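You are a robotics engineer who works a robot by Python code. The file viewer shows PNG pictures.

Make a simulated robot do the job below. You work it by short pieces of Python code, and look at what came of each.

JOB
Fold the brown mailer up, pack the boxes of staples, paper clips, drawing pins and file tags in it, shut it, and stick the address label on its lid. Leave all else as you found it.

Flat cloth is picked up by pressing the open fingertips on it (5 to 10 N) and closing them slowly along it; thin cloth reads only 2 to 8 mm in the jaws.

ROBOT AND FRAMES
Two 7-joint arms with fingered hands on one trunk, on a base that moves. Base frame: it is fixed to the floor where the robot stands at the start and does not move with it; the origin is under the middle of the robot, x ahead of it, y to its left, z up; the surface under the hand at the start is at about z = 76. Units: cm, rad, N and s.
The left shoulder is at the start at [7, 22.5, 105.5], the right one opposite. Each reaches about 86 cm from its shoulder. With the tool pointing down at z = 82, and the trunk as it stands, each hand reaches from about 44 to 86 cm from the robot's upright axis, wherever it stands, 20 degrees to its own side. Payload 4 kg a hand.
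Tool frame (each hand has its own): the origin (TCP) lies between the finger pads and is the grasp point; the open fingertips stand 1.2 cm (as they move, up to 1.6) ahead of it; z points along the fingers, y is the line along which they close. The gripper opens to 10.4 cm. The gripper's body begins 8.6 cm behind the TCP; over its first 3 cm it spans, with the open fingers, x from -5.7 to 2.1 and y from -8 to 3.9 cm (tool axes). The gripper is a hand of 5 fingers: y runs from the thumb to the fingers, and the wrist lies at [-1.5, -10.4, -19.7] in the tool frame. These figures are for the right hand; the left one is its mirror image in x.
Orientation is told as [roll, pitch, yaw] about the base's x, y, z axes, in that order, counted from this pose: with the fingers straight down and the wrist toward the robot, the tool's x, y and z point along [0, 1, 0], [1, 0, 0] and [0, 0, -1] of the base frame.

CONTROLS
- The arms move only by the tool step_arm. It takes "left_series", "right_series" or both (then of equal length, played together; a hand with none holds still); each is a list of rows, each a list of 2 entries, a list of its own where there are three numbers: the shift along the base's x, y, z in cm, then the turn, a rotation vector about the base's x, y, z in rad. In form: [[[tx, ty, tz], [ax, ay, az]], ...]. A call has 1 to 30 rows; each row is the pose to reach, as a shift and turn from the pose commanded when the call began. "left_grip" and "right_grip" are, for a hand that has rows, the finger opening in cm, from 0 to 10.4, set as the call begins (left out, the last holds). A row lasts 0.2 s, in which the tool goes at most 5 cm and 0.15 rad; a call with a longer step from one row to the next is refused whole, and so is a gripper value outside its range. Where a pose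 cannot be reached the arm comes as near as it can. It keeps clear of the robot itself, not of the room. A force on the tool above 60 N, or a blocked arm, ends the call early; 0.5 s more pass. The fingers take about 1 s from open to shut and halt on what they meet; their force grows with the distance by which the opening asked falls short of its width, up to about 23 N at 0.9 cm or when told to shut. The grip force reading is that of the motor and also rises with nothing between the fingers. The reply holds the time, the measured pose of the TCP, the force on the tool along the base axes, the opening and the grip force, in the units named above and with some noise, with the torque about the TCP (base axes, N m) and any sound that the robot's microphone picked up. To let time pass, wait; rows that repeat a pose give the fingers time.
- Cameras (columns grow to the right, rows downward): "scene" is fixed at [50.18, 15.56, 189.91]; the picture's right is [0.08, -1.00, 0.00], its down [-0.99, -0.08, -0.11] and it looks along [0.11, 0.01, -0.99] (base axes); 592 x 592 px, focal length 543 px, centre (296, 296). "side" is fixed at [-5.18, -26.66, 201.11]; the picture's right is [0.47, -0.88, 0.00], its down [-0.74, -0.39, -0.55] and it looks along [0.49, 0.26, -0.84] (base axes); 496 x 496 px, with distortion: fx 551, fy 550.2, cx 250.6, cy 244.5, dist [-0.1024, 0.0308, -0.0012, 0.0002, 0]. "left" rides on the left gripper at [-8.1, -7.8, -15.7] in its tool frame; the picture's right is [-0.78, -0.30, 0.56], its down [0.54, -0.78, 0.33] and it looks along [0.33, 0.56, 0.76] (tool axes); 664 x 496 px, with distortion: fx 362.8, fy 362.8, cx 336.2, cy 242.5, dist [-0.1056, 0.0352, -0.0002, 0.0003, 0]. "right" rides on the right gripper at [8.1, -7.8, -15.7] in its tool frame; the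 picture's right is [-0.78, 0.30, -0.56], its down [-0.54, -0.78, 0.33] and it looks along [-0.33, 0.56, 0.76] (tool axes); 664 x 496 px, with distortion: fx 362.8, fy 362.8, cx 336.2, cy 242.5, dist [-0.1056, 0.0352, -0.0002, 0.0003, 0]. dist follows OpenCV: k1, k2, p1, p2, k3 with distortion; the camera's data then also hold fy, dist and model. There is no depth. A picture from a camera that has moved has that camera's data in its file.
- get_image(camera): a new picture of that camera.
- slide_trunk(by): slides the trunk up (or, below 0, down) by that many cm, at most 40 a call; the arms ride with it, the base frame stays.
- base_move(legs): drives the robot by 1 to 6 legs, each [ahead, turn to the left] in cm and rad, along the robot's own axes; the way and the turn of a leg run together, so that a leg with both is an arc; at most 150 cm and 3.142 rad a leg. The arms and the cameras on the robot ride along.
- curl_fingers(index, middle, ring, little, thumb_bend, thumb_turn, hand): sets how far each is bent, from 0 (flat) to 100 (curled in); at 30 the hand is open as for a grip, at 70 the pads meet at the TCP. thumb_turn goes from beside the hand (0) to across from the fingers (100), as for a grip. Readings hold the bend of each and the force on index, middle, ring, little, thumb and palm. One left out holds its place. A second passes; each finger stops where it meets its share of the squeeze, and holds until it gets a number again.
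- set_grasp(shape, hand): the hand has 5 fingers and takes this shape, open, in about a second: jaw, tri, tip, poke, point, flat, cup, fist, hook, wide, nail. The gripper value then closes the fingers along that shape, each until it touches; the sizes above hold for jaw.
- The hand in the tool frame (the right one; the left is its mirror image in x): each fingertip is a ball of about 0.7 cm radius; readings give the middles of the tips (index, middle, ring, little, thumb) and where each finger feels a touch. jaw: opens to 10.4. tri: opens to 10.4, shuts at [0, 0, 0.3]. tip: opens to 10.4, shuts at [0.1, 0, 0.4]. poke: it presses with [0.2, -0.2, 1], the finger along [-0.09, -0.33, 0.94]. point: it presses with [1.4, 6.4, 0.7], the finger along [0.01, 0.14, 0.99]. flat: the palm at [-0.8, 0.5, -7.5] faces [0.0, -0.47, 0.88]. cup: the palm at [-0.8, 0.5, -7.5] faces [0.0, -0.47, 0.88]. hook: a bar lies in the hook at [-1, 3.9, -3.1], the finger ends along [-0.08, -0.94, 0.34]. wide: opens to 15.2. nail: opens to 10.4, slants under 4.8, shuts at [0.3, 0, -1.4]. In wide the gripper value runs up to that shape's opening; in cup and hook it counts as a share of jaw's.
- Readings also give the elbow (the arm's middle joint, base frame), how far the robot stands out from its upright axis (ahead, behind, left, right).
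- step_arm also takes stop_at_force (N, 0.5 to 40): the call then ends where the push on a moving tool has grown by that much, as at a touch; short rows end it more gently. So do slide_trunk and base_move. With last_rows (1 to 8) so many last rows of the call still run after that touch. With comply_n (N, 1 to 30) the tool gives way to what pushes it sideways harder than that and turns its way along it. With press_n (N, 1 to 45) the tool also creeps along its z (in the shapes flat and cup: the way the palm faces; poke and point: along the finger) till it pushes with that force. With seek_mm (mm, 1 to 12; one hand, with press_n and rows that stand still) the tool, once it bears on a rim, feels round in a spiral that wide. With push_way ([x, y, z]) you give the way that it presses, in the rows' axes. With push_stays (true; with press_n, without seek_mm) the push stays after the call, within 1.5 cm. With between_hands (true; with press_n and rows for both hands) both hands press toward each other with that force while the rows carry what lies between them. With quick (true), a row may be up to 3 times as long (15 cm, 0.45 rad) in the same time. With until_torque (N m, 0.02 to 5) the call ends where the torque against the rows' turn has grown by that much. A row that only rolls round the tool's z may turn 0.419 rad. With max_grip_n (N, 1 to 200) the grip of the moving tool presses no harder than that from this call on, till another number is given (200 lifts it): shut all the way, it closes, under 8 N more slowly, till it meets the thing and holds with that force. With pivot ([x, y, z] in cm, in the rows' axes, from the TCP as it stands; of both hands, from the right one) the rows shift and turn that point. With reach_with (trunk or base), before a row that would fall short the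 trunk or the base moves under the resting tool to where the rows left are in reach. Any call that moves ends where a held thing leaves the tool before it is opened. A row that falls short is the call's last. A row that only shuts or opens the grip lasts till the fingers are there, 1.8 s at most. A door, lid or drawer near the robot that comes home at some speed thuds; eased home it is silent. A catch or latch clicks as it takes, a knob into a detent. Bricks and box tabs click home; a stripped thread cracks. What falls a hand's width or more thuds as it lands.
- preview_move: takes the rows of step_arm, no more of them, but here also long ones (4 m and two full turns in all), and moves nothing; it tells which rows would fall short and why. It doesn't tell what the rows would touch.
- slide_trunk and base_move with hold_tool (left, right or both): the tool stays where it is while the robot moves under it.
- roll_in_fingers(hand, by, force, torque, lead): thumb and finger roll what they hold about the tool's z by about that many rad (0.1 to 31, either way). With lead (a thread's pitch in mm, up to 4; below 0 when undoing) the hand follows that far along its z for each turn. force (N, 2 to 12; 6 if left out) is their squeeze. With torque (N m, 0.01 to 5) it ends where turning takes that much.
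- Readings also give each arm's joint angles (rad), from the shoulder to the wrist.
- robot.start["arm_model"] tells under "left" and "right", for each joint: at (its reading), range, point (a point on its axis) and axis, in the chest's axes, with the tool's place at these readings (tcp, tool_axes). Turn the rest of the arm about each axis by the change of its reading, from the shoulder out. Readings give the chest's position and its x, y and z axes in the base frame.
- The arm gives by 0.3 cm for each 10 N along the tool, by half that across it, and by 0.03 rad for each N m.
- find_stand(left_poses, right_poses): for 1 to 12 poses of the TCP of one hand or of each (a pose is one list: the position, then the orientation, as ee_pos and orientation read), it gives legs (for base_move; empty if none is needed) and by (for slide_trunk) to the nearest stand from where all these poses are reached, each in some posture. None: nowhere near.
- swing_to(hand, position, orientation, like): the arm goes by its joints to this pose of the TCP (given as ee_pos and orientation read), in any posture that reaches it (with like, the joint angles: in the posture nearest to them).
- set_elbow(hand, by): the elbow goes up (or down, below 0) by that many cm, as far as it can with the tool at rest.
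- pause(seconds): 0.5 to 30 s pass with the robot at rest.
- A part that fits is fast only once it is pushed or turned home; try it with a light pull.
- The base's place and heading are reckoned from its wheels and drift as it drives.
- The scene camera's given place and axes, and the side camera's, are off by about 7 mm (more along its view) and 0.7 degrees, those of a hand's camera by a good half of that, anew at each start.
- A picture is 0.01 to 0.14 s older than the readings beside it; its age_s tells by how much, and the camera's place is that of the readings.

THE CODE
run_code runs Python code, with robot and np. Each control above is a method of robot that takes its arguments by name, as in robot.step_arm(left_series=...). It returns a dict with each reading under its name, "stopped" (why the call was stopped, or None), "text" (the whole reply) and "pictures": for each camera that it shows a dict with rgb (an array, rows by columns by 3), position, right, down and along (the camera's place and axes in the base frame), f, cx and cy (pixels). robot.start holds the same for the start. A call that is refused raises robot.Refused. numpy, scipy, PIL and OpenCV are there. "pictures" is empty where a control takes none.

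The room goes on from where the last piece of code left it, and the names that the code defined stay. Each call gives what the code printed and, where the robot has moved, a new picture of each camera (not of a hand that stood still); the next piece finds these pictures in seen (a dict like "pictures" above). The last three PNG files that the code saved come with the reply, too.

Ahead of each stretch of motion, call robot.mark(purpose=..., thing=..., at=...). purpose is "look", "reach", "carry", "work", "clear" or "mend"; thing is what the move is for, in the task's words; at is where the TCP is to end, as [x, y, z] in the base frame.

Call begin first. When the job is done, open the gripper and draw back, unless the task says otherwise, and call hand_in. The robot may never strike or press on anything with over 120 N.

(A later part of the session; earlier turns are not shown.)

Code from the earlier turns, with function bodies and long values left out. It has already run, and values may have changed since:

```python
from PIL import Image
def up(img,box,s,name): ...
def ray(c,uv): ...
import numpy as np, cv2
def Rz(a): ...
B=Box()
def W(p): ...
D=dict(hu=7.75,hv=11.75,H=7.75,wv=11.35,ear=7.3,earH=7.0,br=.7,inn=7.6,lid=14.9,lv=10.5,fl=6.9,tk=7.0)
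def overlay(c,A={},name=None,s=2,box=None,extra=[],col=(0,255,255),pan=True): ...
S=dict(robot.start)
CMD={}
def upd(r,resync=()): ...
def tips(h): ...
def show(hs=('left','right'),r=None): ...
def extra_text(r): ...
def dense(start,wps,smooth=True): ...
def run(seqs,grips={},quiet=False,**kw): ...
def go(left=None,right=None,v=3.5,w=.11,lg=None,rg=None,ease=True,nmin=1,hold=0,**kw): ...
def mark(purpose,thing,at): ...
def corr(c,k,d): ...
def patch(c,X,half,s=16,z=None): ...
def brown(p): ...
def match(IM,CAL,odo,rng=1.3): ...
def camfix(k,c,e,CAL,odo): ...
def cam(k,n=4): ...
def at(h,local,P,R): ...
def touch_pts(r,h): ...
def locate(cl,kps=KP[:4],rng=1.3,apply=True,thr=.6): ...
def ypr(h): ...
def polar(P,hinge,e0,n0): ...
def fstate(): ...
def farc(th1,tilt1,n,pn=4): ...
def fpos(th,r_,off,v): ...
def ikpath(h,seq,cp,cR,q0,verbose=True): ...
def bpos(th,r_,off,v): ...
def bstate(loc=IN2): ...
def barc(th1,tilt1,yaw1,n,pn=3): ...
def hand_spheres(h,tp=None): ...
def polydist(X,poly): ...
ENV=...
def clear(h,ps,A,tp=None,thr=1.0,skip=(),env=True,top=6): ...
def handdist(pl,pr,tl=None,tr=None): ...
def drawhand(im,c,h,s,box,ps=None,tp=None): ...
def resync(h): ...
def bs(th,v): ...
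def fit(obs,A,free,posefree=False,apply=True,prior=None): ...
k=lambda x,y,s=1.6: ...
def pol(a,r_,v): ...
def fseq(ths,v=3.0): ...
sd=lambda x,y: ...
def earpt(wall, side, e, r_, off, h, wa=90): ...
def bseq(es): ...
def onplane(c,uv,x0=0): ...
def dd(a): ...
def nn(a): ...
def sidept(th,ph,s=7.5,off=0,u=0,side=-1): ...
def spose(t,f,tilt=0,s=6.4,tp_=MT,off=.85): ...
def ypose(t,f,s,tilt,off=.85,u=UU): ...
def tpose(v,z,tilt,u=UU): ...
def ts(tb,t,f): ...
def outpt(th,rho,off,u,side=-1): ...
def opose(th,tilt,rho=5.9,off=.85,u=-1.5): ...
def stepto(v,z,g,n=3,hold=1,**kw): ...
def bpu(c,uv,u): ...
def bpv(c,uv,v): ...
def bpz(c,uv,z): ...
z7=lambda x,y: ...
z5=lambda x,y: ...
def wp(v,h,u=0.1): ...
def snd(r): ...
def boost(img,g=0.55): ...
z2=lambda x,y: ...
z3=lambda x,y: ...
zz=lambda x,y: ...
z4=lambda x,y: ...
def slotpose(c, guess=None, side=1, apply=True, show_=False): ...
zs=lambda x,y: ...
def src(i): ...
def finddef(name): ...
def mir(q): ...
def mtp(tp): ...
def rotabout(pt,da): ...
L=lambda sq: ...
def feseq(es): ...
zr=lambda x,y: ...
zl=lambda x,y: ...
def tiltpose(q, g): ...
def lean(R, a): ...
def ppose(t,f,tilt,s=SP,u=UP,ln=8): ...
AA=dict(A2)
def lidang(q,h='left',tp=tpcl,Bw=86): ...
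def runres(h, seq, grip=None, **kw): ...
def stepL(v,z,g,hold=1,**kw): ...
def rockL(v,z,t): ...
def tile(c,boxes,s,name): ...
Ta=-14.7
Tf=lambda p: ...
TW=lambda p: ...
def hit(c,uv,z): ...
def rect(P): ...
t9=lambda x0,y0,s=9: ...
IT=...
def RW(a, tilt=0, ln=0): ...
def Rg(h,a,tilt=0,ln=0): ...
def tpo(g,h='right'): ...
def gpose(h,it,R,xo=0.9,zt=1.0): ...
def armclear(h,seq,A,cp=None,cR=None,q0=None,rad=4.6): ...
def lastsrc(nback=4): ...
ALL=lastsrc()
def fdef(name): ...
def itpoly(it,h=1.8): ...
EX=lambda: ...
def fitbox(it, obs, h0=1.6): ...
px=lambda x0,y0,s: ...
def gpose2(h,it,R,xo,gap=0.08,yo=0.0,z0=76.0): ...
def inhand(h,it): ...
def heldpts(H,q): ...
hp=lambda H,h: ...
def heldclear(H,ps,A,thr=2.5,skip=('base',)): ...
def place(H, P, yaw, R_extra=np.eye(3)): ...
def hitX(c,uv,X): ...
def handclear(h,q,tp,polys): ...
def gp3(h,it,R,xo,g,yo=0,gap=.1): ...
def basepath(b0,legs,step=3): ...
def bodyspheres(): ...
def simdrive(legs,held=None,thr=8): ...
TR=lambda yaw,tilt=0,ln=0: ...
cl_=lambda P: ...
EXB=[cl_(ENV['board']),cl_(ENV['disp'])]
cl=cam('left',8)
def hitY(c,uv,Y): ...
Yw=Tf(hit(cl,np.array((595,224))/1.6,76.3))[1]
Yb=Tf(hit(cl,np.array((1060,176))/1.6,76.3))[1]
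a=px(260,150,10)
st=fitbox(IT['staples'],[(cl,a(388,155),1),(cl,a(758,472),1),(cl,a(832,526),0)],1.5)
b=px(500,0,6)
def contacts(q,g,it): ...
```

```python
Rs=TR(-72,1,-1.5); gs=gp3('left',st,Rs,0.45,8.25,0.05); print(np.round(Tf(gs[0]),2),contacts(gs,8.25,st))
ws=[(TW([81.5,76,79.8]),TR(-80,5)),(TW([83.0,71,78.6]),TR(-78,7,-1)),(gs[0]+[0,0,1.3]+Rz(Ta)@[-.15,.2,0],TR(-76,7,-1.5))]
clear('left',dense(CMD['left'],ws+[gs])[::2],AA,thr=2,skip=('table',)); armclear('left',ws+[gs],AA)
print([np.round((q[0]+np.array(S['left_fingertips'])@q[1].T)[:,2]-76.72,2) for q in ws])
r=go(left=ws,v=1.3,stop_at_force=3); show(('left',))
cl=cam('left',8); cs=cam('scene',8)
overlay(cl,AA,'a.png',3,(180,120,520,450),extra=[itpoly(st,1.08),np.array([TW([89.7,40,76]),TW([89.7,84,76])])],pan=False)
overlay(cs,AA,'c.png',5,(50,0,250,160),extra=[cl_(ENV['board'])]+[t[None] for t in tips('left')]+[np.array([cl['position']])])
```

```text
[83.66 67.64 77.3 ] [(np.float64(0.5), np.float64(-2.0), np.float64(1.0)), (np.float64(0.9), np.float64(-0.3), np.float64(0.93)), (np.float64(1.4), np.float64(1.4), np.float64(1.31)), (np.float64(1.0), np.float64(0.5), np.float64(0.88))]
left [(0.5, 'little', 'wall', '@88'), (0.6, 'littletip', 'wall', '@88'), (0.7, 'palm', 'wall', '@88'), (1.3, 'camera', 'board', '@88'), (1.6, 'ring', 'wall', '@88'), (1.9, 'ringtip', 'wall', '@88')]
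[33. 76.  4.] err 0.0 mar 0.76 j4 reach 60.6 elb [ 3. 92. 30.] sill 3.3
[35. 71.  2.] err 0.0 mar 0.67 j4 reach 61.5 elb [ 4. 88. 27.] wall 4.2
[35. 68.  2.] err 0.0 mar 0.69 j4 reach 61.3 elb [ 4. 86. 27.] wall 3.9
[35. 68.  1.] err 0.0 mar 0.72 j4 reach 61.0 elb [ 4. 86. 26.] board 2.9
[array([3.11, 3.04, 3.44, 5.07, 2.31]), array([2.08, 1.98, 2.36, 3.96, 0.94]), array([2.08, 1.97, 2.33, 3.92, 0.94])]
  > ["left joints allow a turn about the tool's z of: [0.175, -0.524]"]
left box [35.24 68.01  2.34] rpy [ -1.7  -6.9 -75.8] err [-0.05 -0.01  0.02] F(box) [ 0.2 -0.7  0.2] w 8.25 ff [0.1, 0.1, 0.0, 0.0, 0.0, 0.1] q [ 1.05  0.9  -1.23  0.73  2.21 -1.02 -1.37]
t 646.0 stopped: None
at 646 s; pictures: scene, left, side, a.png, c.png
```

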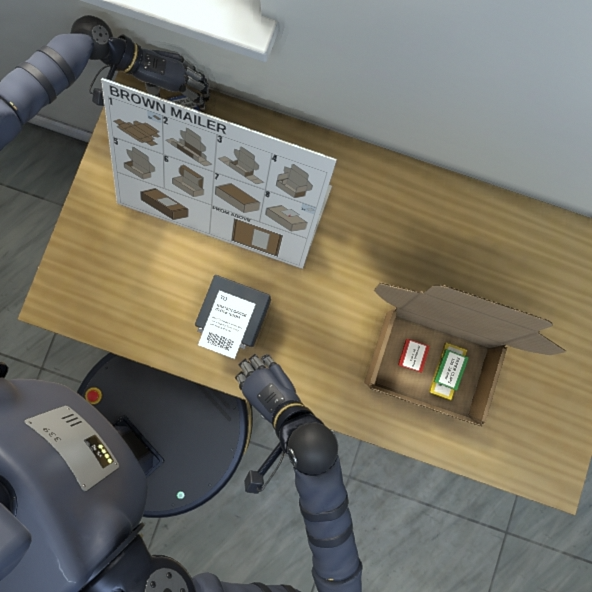

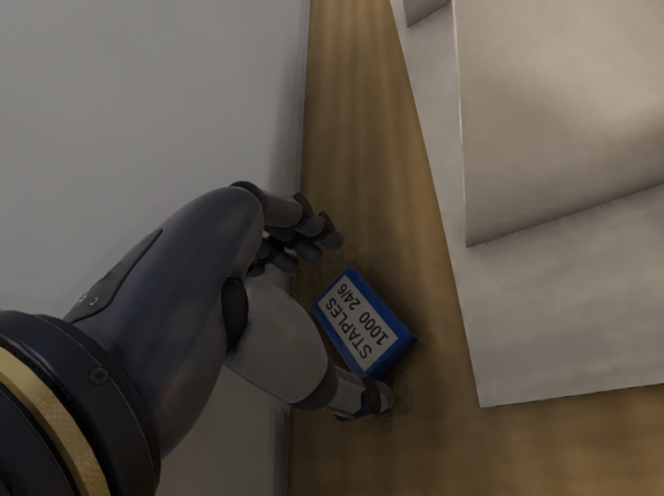

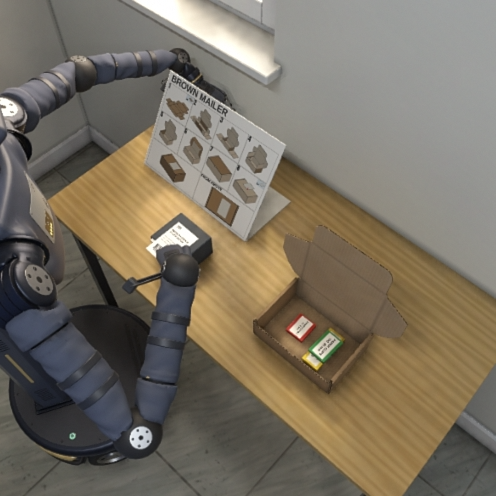

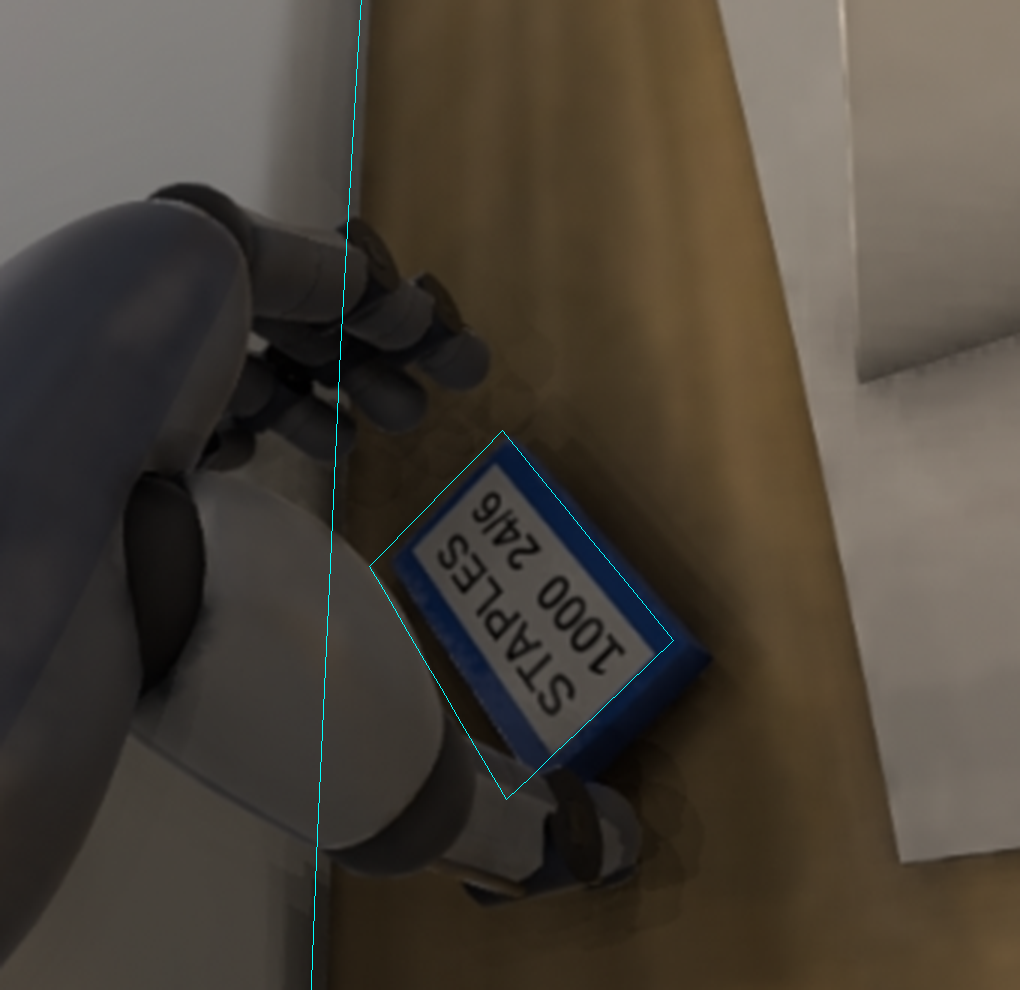

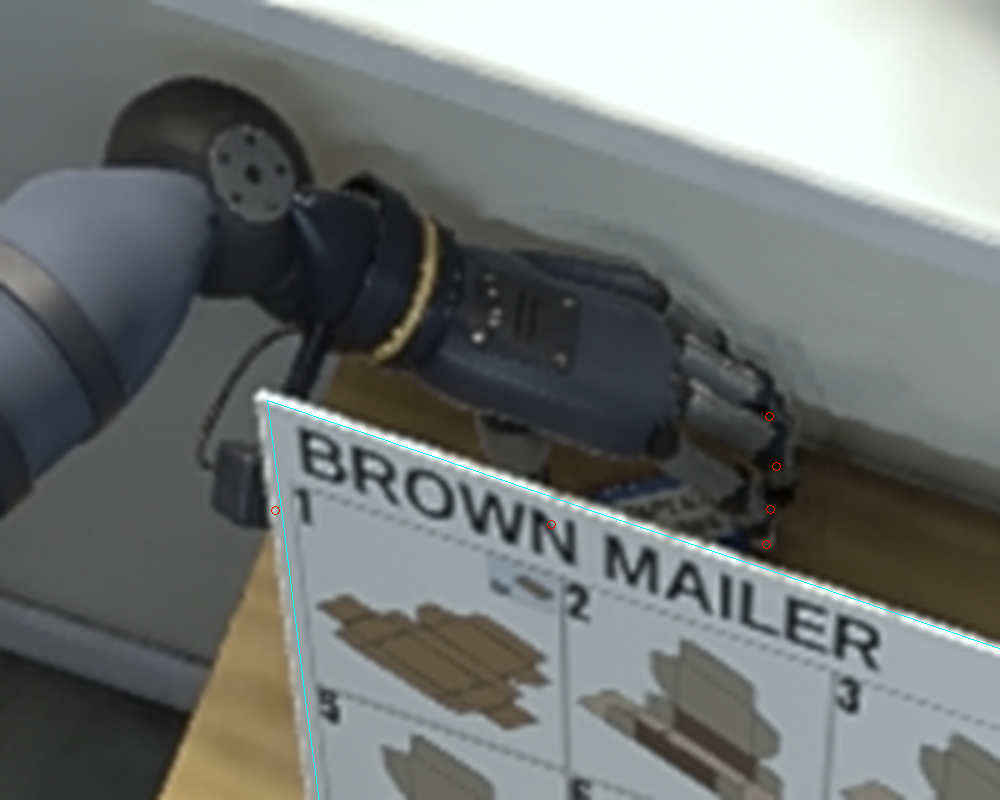

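```python
a=px(180,120,3)
st=fitbox(st,[(cl,a(513,440),1),(cl,a(393,561),1),(cl,a(682,636),1),(cl,a(713,657),0)]); IT['staples']=st
for yaw,xo in((-70,.2),(-70,.4),(-68,.3),(-72,.2)):
    R=TR(yaw,1,-1.5); g=gp3('left',st,R,xo,8.25,0.0); print(yaw,xo,handclear('left',g,None,{k:ENV[k] for k in('board','wall')}),[tuple(float(x) for x in c) for c in contacts(g,8.25,st)])
up(boost(cl['rgb'],.6),(295,255,425,395),7,'a.png')
```

```text
T [83.5  67.88] yaw -57.4 w l h [5.96 3.68 1.38] res [-0.2 -0.4  0.3  0.3 -0.2  0.2  0.1 -0.1]
-70 0.2 {'board': (0.9, 'camera'), 'wall': (0.9, 'little')} [(0.9, -1.6, 1.0), (1.3, 0.1, 0.93), (1.7, 1.8, 1.31), (1.1, 0.6, 0.88)]
-70 0.4 {'board': (0.8, 'camera'), 'wall': (1.0, 'little')} [(0.8, -1.9, 1.0), (1.2, -0.1, 0.93), (1.7, 1.6, 1.31), (1.2, 0.4, 0.88)]
-68 0.3 {'board': (0.7, 'camera'), 'wall': (0.9, 'little')} [(0.9, -1.6, 1.0), (1.2, 0.1, 0.93), (1.6, 1.8, 1.31), (1.2, 0.4, 0.88)]
-72 0.2 {'board': (1.1, 'camera'), 'wall': (0.9, 'little')} [(0.8, -1.8, 1.0), (1.2, -0.0, 0.93), (1.8, 1.7, 1.31), (1.1, 0.8, 0.88)]
at 646 s; pictures: a.png
```

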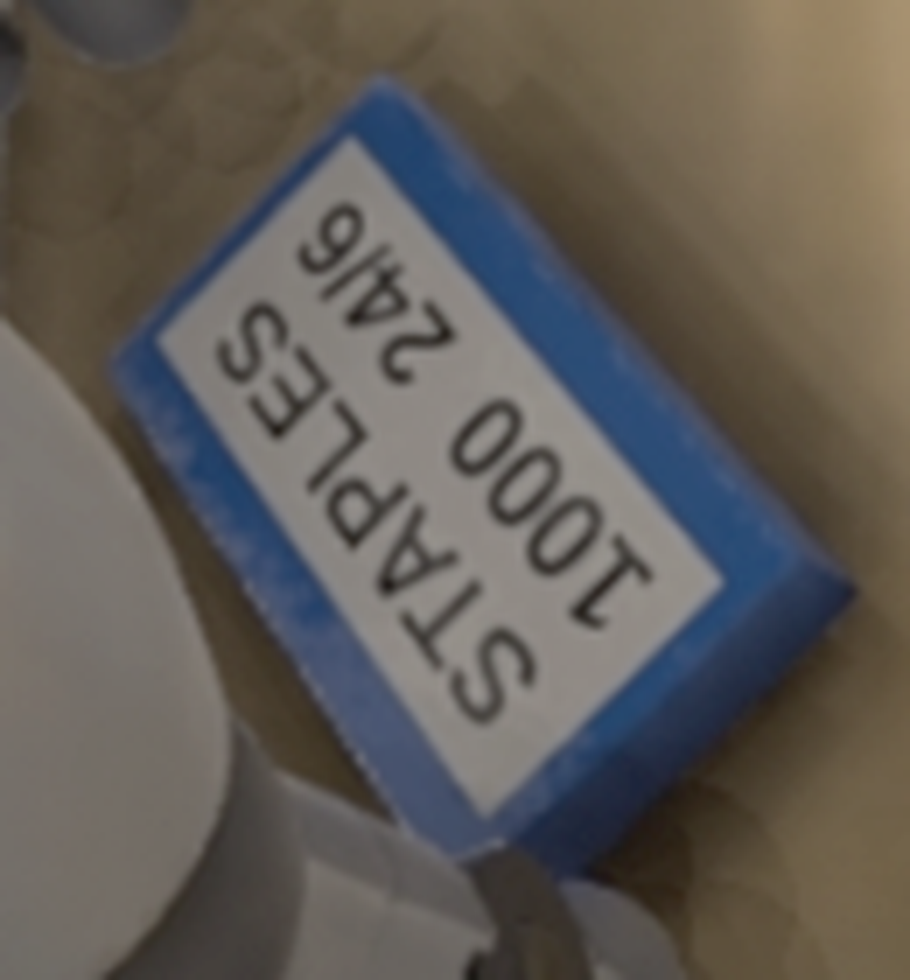

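```python
a=px(295,255,7)
st=fitbox(st,[(cl,a(384,70),1),(cl,a(106,368),1),(cl,a(812,548),1),(cl,a(859,592),0)]); IT['staples']=st
Rs=TR(-70,1,-1.5); gs=gp3('left',st,Rs,0.2,8.25,0.0,gap=0.03); print(handclear('left',gs,None,{k:ENV[k] for k in('board','wall')}),[tuple(float(x) for x in c) for c in contacts(gs,8.25,st)])
mark('reach','box of staples',gs[0])
r=go(left=[(gs[0]+[0,0,.7],TR(-72,4,-1.5)),gs],v=.5,w=.035,stop_at_force=2.5); show(('left',)); print(np.round(tips('left')[:,2]-76,2))
if tips('left')[1,2]-76<1.1:
    r=run({'left':[CMD['left']]*7},{'left':0},max_grip_n=14); show(('left',)); print(S['left_fingertips'])
cl=cam('left',8); up(boost(cl['rgb'],.65),(220,170,460,440),3.5,'a.png')
```

```text
T [83.68 67.77] yaw -56.7 w l h [6.43 3.85 1.01] res [ 0.1  0.2 -0.1 -0.1 -0.4  0.7  0.5 -0.8]
{'board': (1.1, 'camera'), 'wall': (0.7, 'little')} [(0.6, -1.8, 0.93), (1.0, -0.0, 0.86), (1.5, 1.7, 1.24), (0.9, 0.7, 0.81)]
  > ['left_touch: [-, [1.52, 4.86, 1.18], -, -, -]', "left joints allow a turn about the tool's z of: [0.349, -0.349]"]
left box [35.1  68.    0.92] rpy [ -1.6  -1.1 -69.7] err [-0.19  0.11 -0.03] F(box) [-0.   0.5  0.7] w 8.26 ff [0.0, 0.4, 0.0, 0.0, 0.1, 0.0] q [ 1.07  0.91 -1.31  0.81  2.1  -0.91 -1.16]
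t 647.4 stopped: None
[1.   0.8  1.14 2.74 0.76]
  > ['left_mean force: [0.09, 0.23, 1.28]', 'left_touch: [[-0.55, 3.27, 0.36], [1.02, 2.99, 0.32], [2.73, 2.62, 0.0], -, [0.03, -3.57, 0.31]]', 'right_mean force: [-0.02, 0.11, 0.11]', "left joints allow a turn about the tool's z of: [0.349, -0.349]"]
left box [35.09 68.05  0.93] rpy [ -1.6  -0.9 -69.6] err [-0.19  0.16 -0.02] F(box) [-0.   1.3  0.8] w 5.81 ff [6.5, 4.0, 1.3, 0.1, 13.6, 0.1] q [ 1.07  0.91 -1.31  0.81  2.1  -0.91 -1.16]
t 649.2 stopped: None
[[-0.57, 3.75, 0.35], [1.07, 3.51, 0.34], [2.84, 3.17, 0.0], [4.17, 3.24, -1.16], [0.0, -3.88, 0.31]]
at 649 s; pictures: scene, left, side, a.png
```

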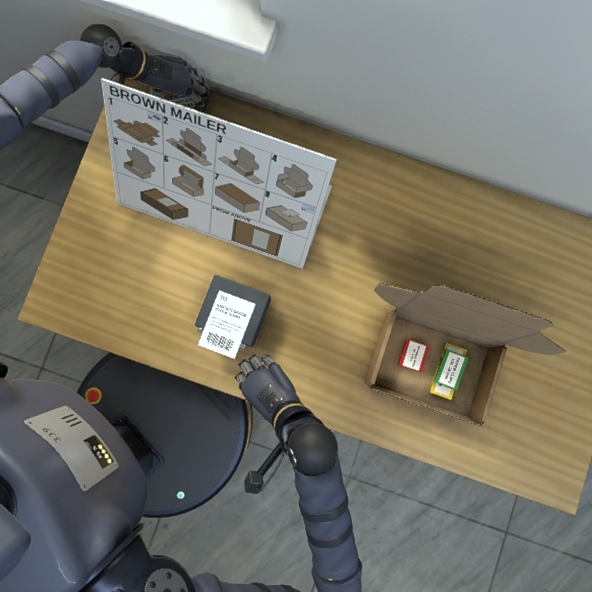

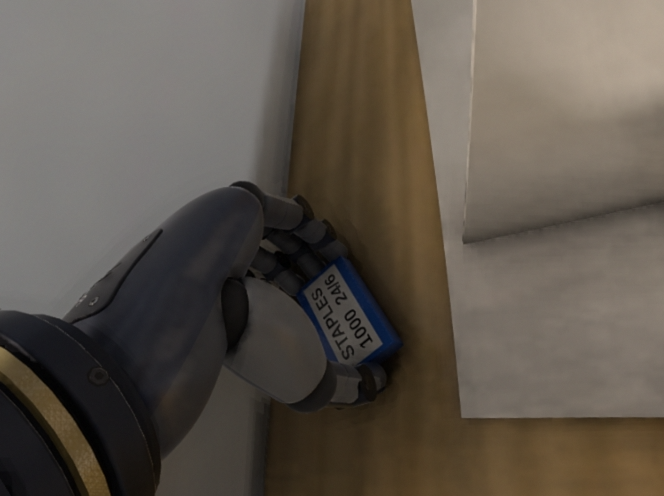

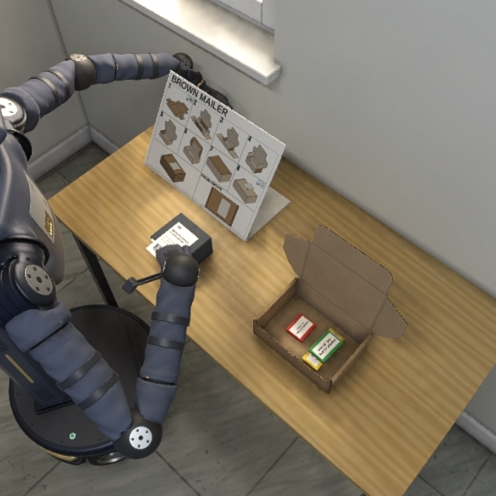

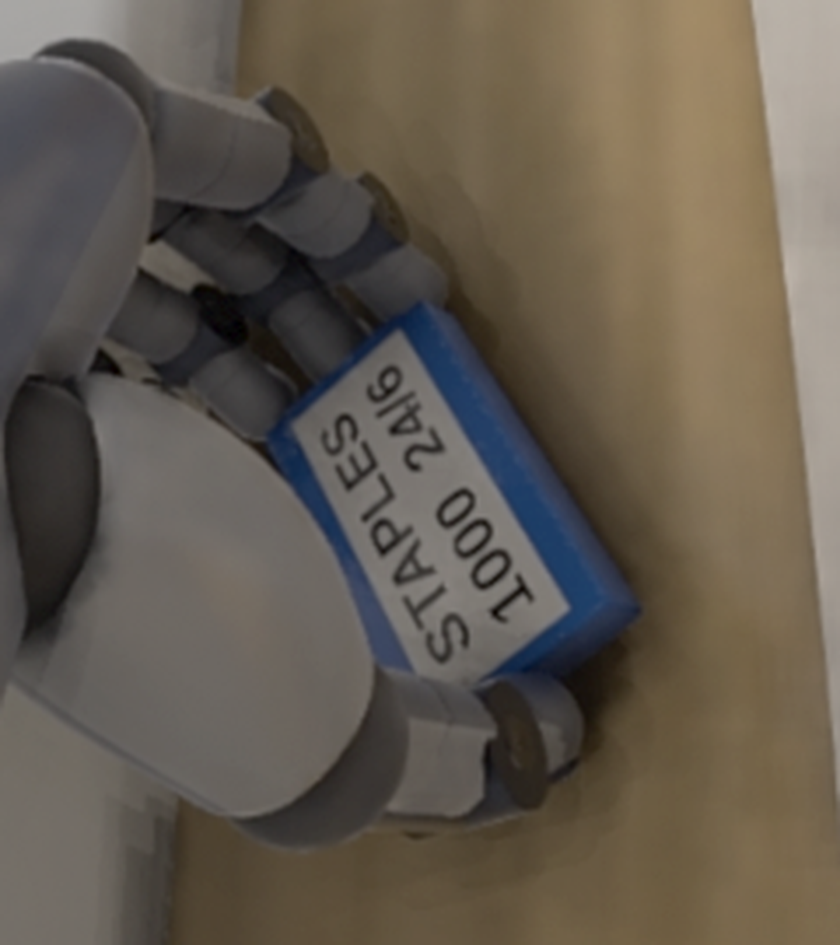

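```python
HL=inhand('left',st); HL['c'][1]=-0.2
g0=CMD['left']; d=lambda X,Y,Z:g0[0]+Rz(Ta)@np.array([X,Y,Z],float)
ws=[(d(-.05,.3,.7),TR(-72,2,-1.5)),(d(-.4,3,1.4),TR(-76,3,-1)),(d(-1.6,8,2.4),TR(-80,2))]
ws2=[(TW([78.5,81,81.5]),TR(-80)),(TW([68,85.5,84.5]),TR(-87)),(TW([56,83,88]),TR(-97)),(TW([50,72,90]),TR(-108)),(TW([48.5,59,90]),TR(-118))]
ps=dense(g0,ws+ws2)[::3]; clear('left',ps,AA,thr=2,skip=('table',)); heldclear(HL,ps,AA)
mark('carry','box of staples',W([1,4,2.5]))
r=go(left=ws,v=1.0,stop_at_force=4); show(('left',))
assert not r['stopped'] and S['left_width']>5
r=go(left=ws2,v=3.2); show(('left',))
cl=cam('left',6); overlay(cl,AA,'a.png',4,(240,200,460,440),extra=hp(HL,'left'),pan=False)
for legs in([[-20*np.radians(62),-np.radians(62)],[66,0],[5*np.pi/2,np.pi/2]],[[-8*np.radians(80),-np.radians(80)],[56,0],[8*np.radians(108),np.radians(108)]],[[-12*np.radians(75),-np.radians(75)],[62,0],[7*np.radians(103),np.radians(103)]]): simdrive(legs,thr=9)
```

```text
left [(0.6, 'little', 'wall', '@0'), (0.8, 'palm', 'wall', '@0'), (0.9, 'camera', 'board', '@2'), (1.1, 'littletip', 'wall', '@0'), (1.9, 'ring', 'wall', '@0')]
 held []
  > ['left_touch: [[-0.56, 3.22, 0.47], [1.0, 2.91, 0.41], [2.71, 2.61, -0.01], -, [0.17, -3.42, 0.34]]', "left joints allow a turn about the tool's z of: [0.349, -0.698]"]
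left box [33.52 75.71  3.17] rpy [ -0.3  -1.8 -79.7] err [-0.13 -0.18 -0.18] F(box) [ 0.1 -0.9 -0.4] w 5.74 ff [6.5, 4.7, 2.3, 0.1, 13.4, 0.0] q [ 1.02  1.03 -1.21  0.78  2.16 -1.12 -1.45]
t 653.1 stopped: None
  > ['left_touch: [[-0.81, 3.23, 0.43], [0.93, 2.91, 0.35], [2.68, 2.54, -0.01], -, [0.07, -3.47, 0.26]]', "left joints allow a turn about the tool's z of: [3.142, -0.698]"]
left box [ 0.21 59.25 13.63] rpy [ 1.000e-01 -3.000e-01 -1.176e+02] err [-0.1   0.2  -0.09] F(box) [-0.9 -0.8 -0.4] w 5.82 ff [6.9, 4.4, 1.7, 0.0, 12.9, 0.0] q [ 0.86  1.29 -1.04  2.24  1.77 -1.06 -0.78]
t 657.2 stopped: None
end T [2.2 4.8] -0.2 rear X -58 table leg 4.7 {'disp': (5.5, 'left middletip', 6), 'tk': (1.5, 'left upper', 47), 'lid': (6.4, 'left upper', 47), 'fL': (6.9, 'left upper', 48), 'fR': (8.7, 'left upper', 42), 'F': (4.8, 'left thumbtip', 54), 'R': (5.9, 'right thumbtip', 69), 'L': (4.9, 'left thumbtip', 61)} 70
end T [-5.8  4. ] -0.2 rear X -72 table leg 3.5 {'disp': (5.5, 'left thumbtip', 12), 'F': (7.9, 'left littletip', 71), 'L': (8.3, 'left littletip', 71)} 76
end T [-5.4  2.5] -0.2 rear X -70 table leg 4.7 {'disp': (5.5, 'left thumbtip', 11), 'F': (7.4, 'left thumbtip', 65), 'L': (8.0, 'left thumbtip', 66)} 74
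at 657 s; pictures: scene, left, side, a.png
```

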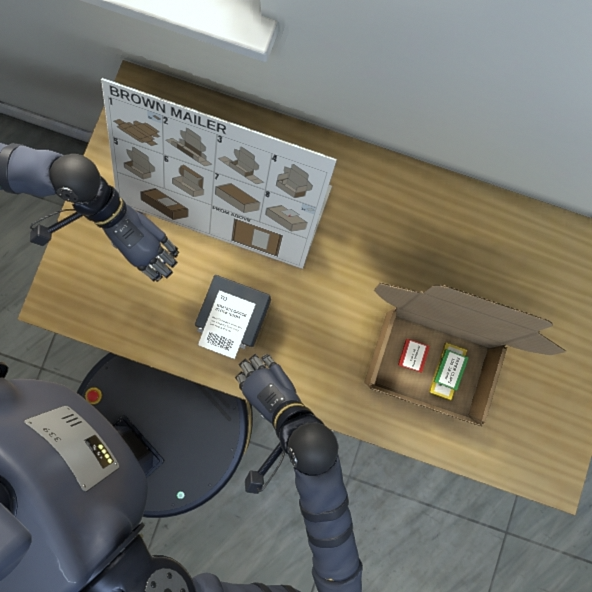

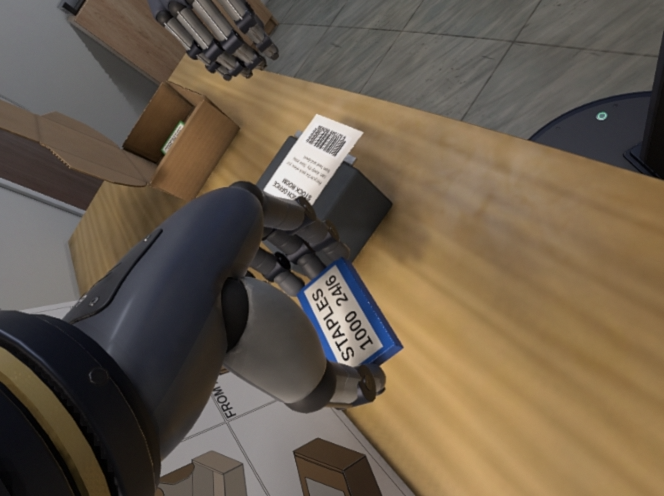

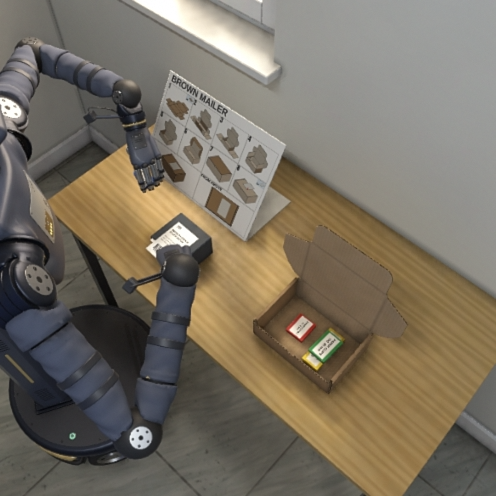

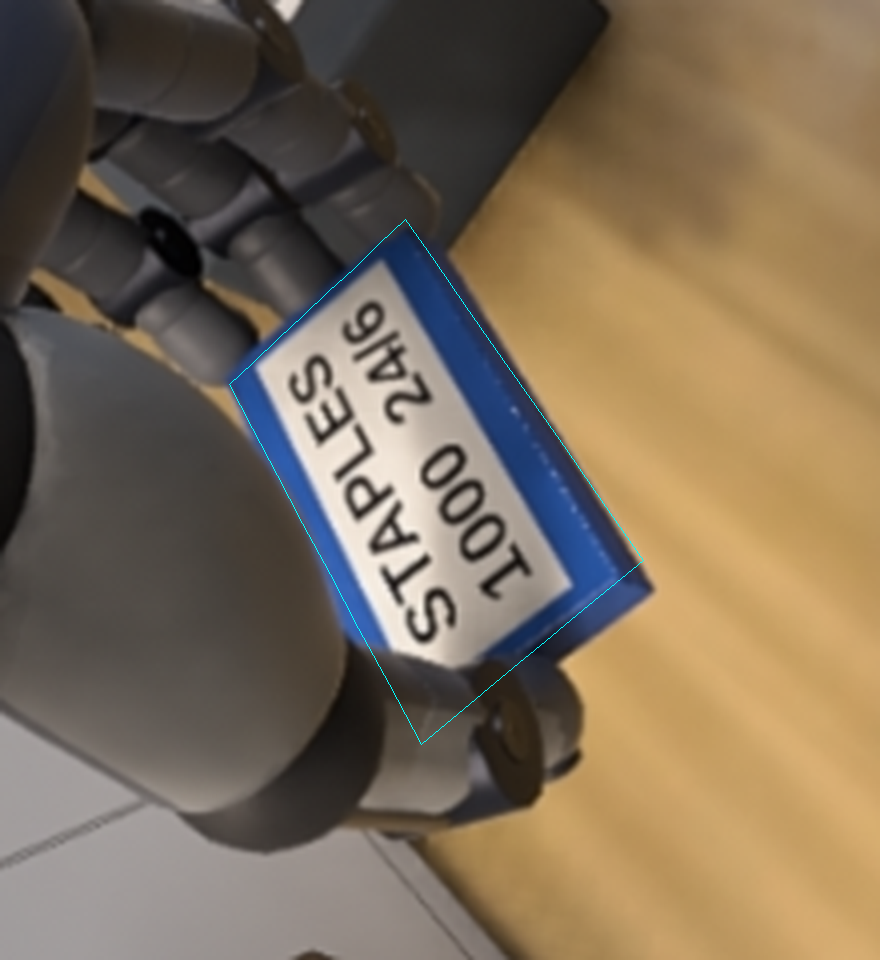

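```python
legs=[[-13*np.radians(73),-np.radians(73)],[61.5,0],[7.8*np.radians(101),np.radians(101)]]
e=simdrive(legs,thr=9)
r=upd(robot.base_move(legs=[[float(x) for x in l] for l in legs]),resync=('left','right')); print(r['stopped'],extra_text(r))
b=S['robot x, y, heading']; print(np.round(Tf([b[0],b[1],0]),1),np.degrees(b[2])-Ta); show()
cr=cam('right',6); cl=cam('left',6); cs=cam('scene',6); cd=cam('side',6)
overlay(cl,AA,'a.png',1.6,extra=EXB); overlay(cr,AA,'b.png',1.6,extra=EXB)
overlay(cs,AA,'c.png',1.8,extra=EXB+[t[None] for t in np.vstack([tips('left'),tips('right')])])
```

```text
end T [-3.   2.5] -0.2 rear X -68 table leg 4.7 {'disp': (5.5, 'left thumbtip', 11), 'tk': (8.5, 'left upper', 51), 'F': (6.0, 'left thumbtip', 66), 'L': (6.5, 'left thumbtip', 66), 'R': (8.9, 'right littletip', 72)} 74
None ['left_touch: [[-0.78, 3.17, 0.4], [1.03, 2.89, 0.4], [2.64, 2.63, -0.02], -, [0.12, -3.43, 0.31]]']
[-2.8  1.3  0. ] 1.4646749324779815
left box [-16.15  22.23  13.63] rpy [  0.1  -0.1 -88. ] err [0. 0. 0.] F(box) [-0.3  0.7 -0.2] w 5.67 ff [6.6, 4.4, 2.4, 0.1, 13.4, 0.0] q [ 0.86  1.29 -1.04  2.24  1.76 -1.07 -0.77]
right box [-15.75 -10.14  13.77] rpy [-0.3 -0.9 91.6] err [0. 0. 0.] F(box) [ 0.3 -0.5 -0.2] w 5.84 ff [0.0, 0.0, 0.0, 0.0, 0.0, 0.0] q [ 0.53  0.88 -0.63  2.3   1.45 -1.38 -0.51]
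t 668.1 stopped: None
at 668 s; pictures: scene, right, left, side, a.png, b.png, c.png
```

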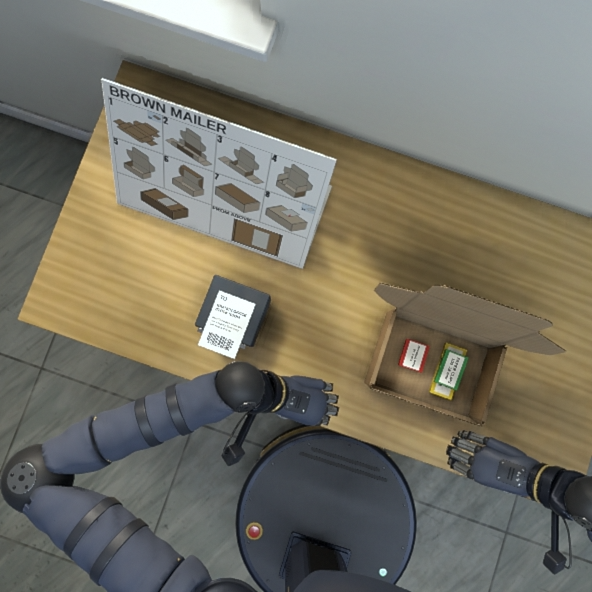

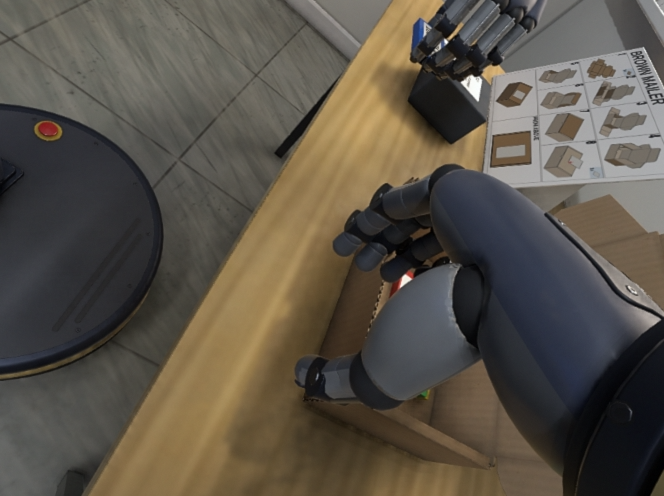

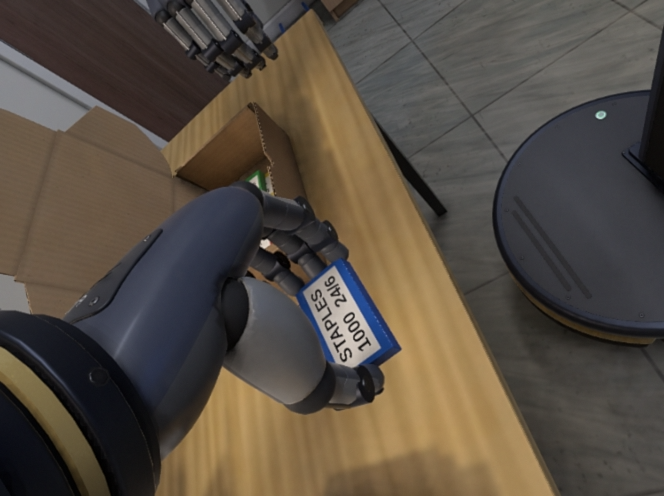

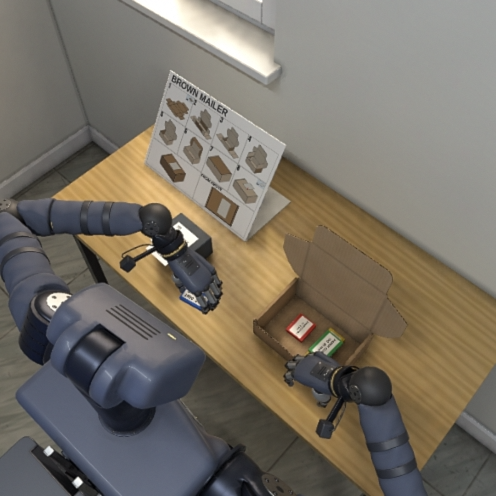

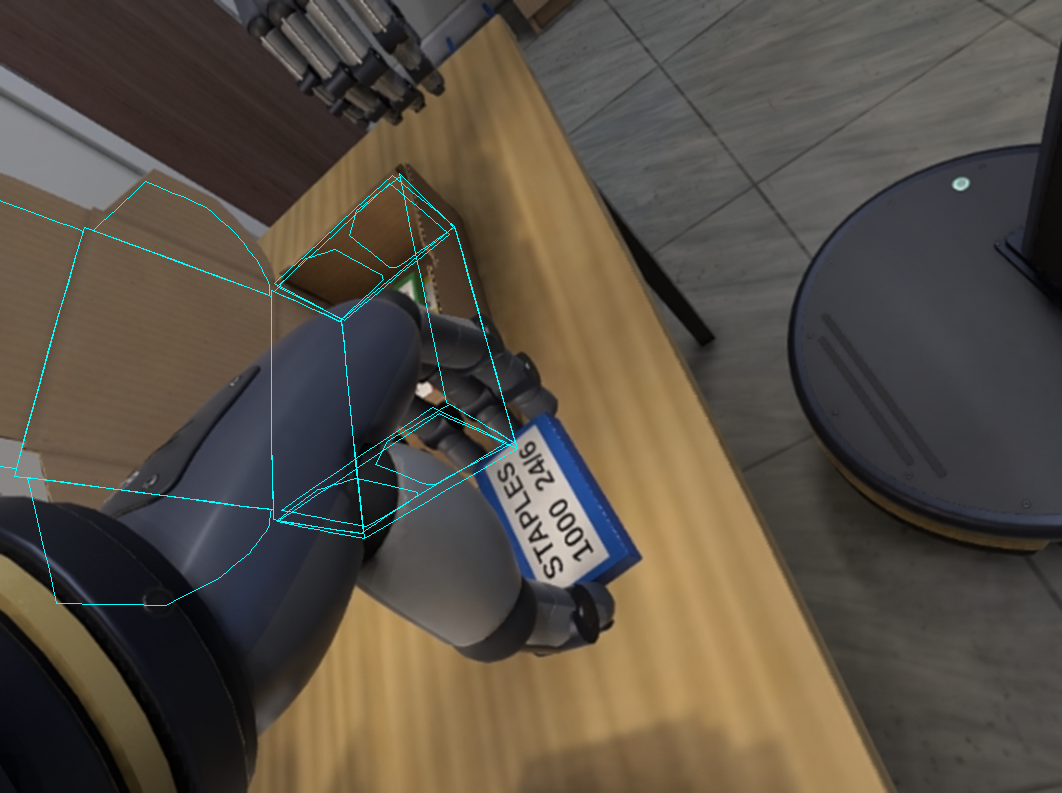

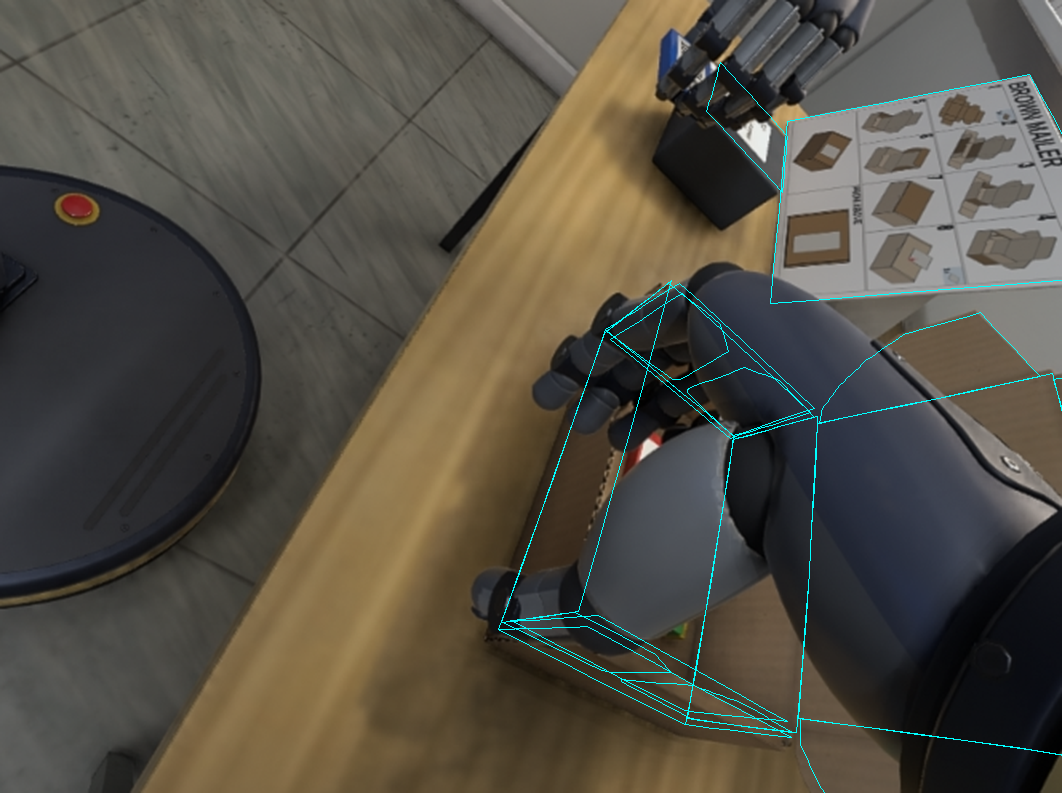

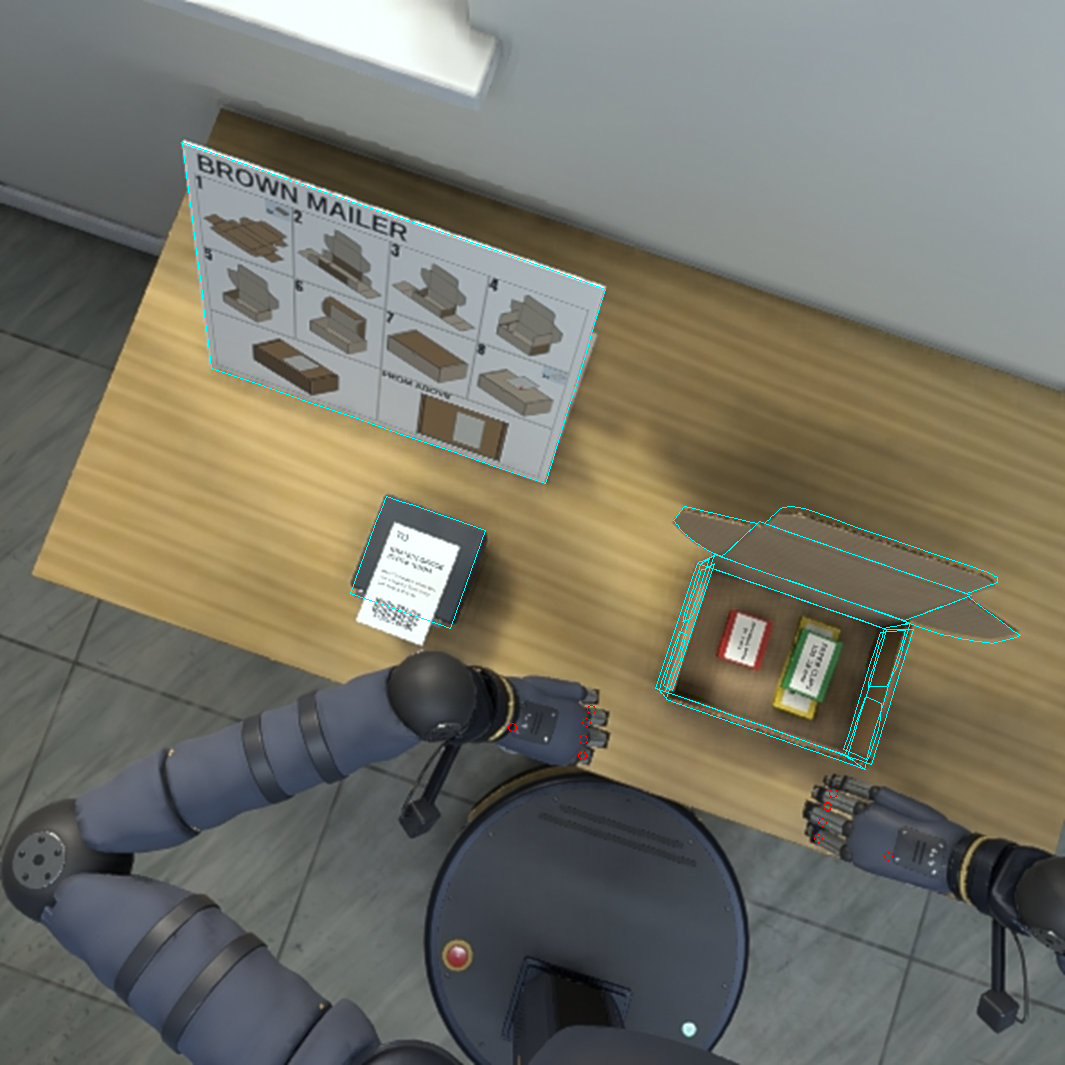

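```python
overlay(cl,AA,'a.png',3.4,(0,90,310,330),pan=False); 
im=Image.fromarray(boost(cr['rgb'],.6)); im.crop((280,170,664,496)).resize((384*3,326*3),Image.LANCZOS).save('b.png')
```

```text
at 668 s; pictures: a.png, b.png
```

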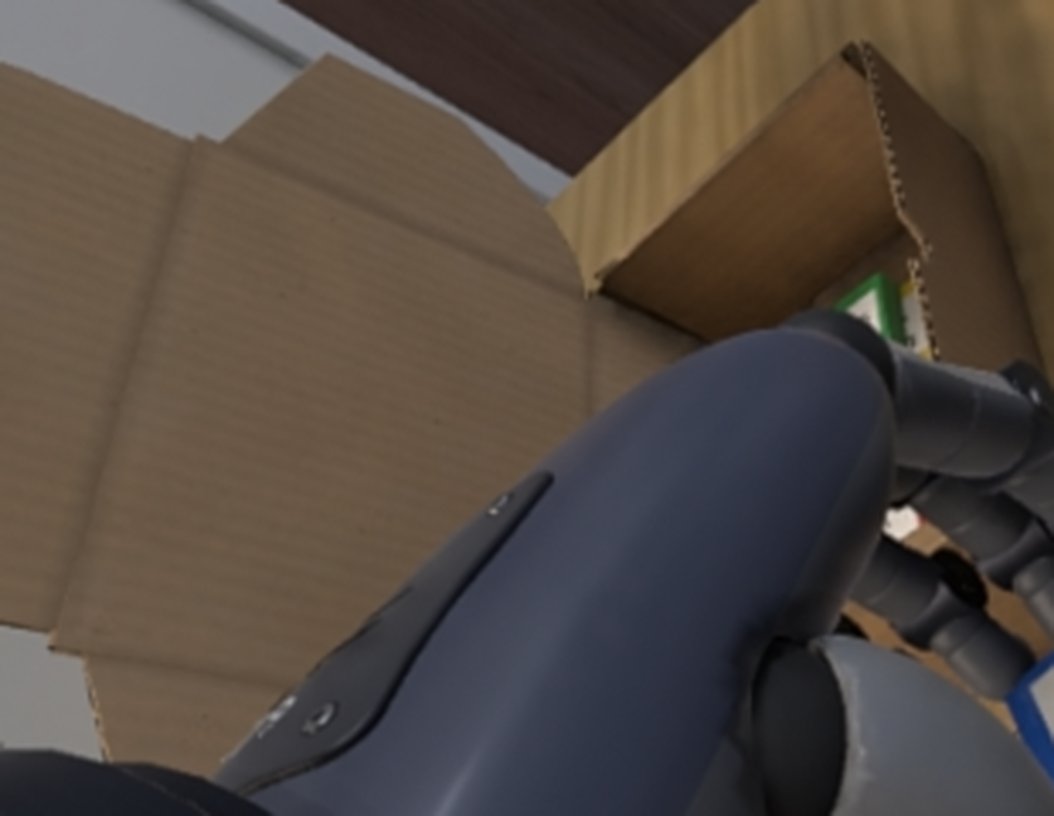

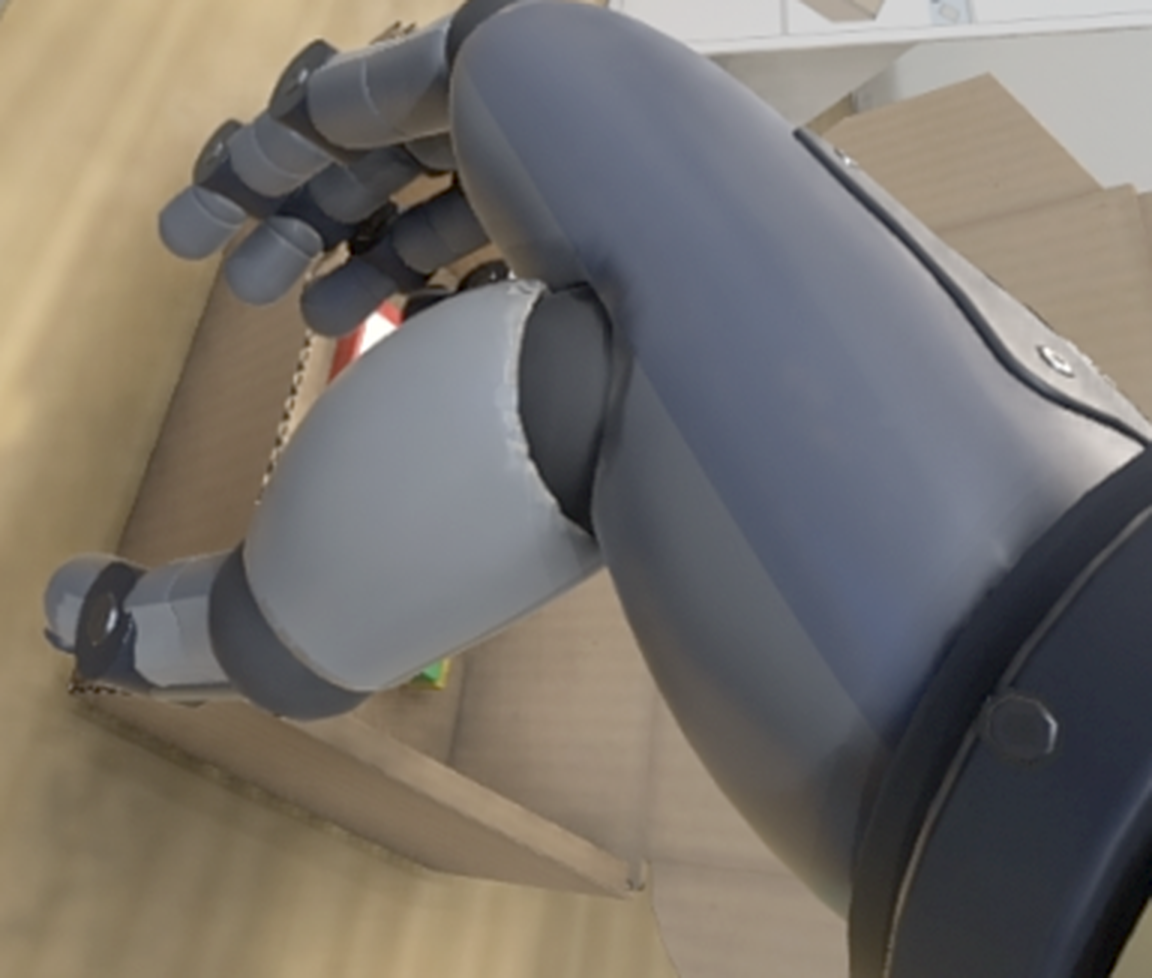

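```python
a=px(0,90,3.4); b=px(280,170,3)
obs=[(cl,a(196,136),'lid',3),(cl,a(50,647),'lid',2),(cl,a(330,54),'fR',5),(cl,a(587,297),'lid',0),(cl,a(866,42),'F',3),(cl,a(975,150),'F',0),
     (cr,b(989,73),'fL',5),(cr,b(1132,185),'lid',2),(cr,b(640,897),'R',2),(cr,b(435,873),'R',1),(cr,b(405,25),'F',2)]
o_old,a_old=B.o.copy(),B.a
A2=fit(obs,AA,['lid','fL','fR','F','B'],posefree=True); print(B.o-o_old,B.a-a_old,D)
def fdef2(n):
    for s in ALL[::-1]:
        if s and ('def '+n+'(') in s:
            i=s.index('def '+n+'('); return s[i:i+700]
print(fdef2('adj'))
overlay(cl,A2,'a.png',1.6); overlay(cr,A2,'b.png',1.6,extra=EXB)
```

```text
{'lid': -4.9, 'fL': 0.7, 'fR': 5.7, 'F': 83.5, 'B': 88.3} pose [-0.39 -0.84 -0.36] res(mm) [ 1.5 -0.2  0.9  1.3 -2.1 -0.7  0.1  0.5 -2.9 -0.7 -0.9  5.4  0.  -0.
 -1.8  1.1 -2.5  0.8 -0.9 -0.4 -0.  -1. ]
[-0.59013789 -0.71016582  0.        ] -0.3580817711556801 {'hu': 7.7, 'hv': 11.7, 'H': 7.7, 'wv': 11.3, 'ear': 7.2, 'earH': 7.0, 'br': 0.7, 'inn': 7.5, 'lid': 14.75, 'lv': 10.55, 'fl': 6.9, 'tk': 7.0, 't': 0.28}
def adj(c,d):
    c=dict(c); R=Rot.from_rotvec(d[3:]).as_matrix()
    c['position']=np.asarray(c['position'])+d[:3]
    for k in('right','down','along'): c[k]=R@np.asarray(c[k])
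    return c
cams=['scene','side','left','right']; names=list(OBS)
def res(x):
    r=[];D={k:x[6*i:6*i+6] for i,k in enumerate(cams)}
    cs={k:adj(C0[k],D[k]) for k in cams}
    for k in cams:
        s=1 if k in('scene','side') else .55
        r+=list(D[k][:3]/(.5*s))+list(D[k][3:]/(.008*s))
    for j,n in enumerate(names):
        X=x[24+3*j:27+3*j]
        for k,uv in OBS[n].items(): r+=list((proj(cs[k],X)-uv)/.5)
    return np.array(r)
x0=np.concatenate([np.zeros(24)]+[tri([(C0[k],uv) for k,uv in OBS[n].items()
at 668 s; pictures: a.png, b.png
```

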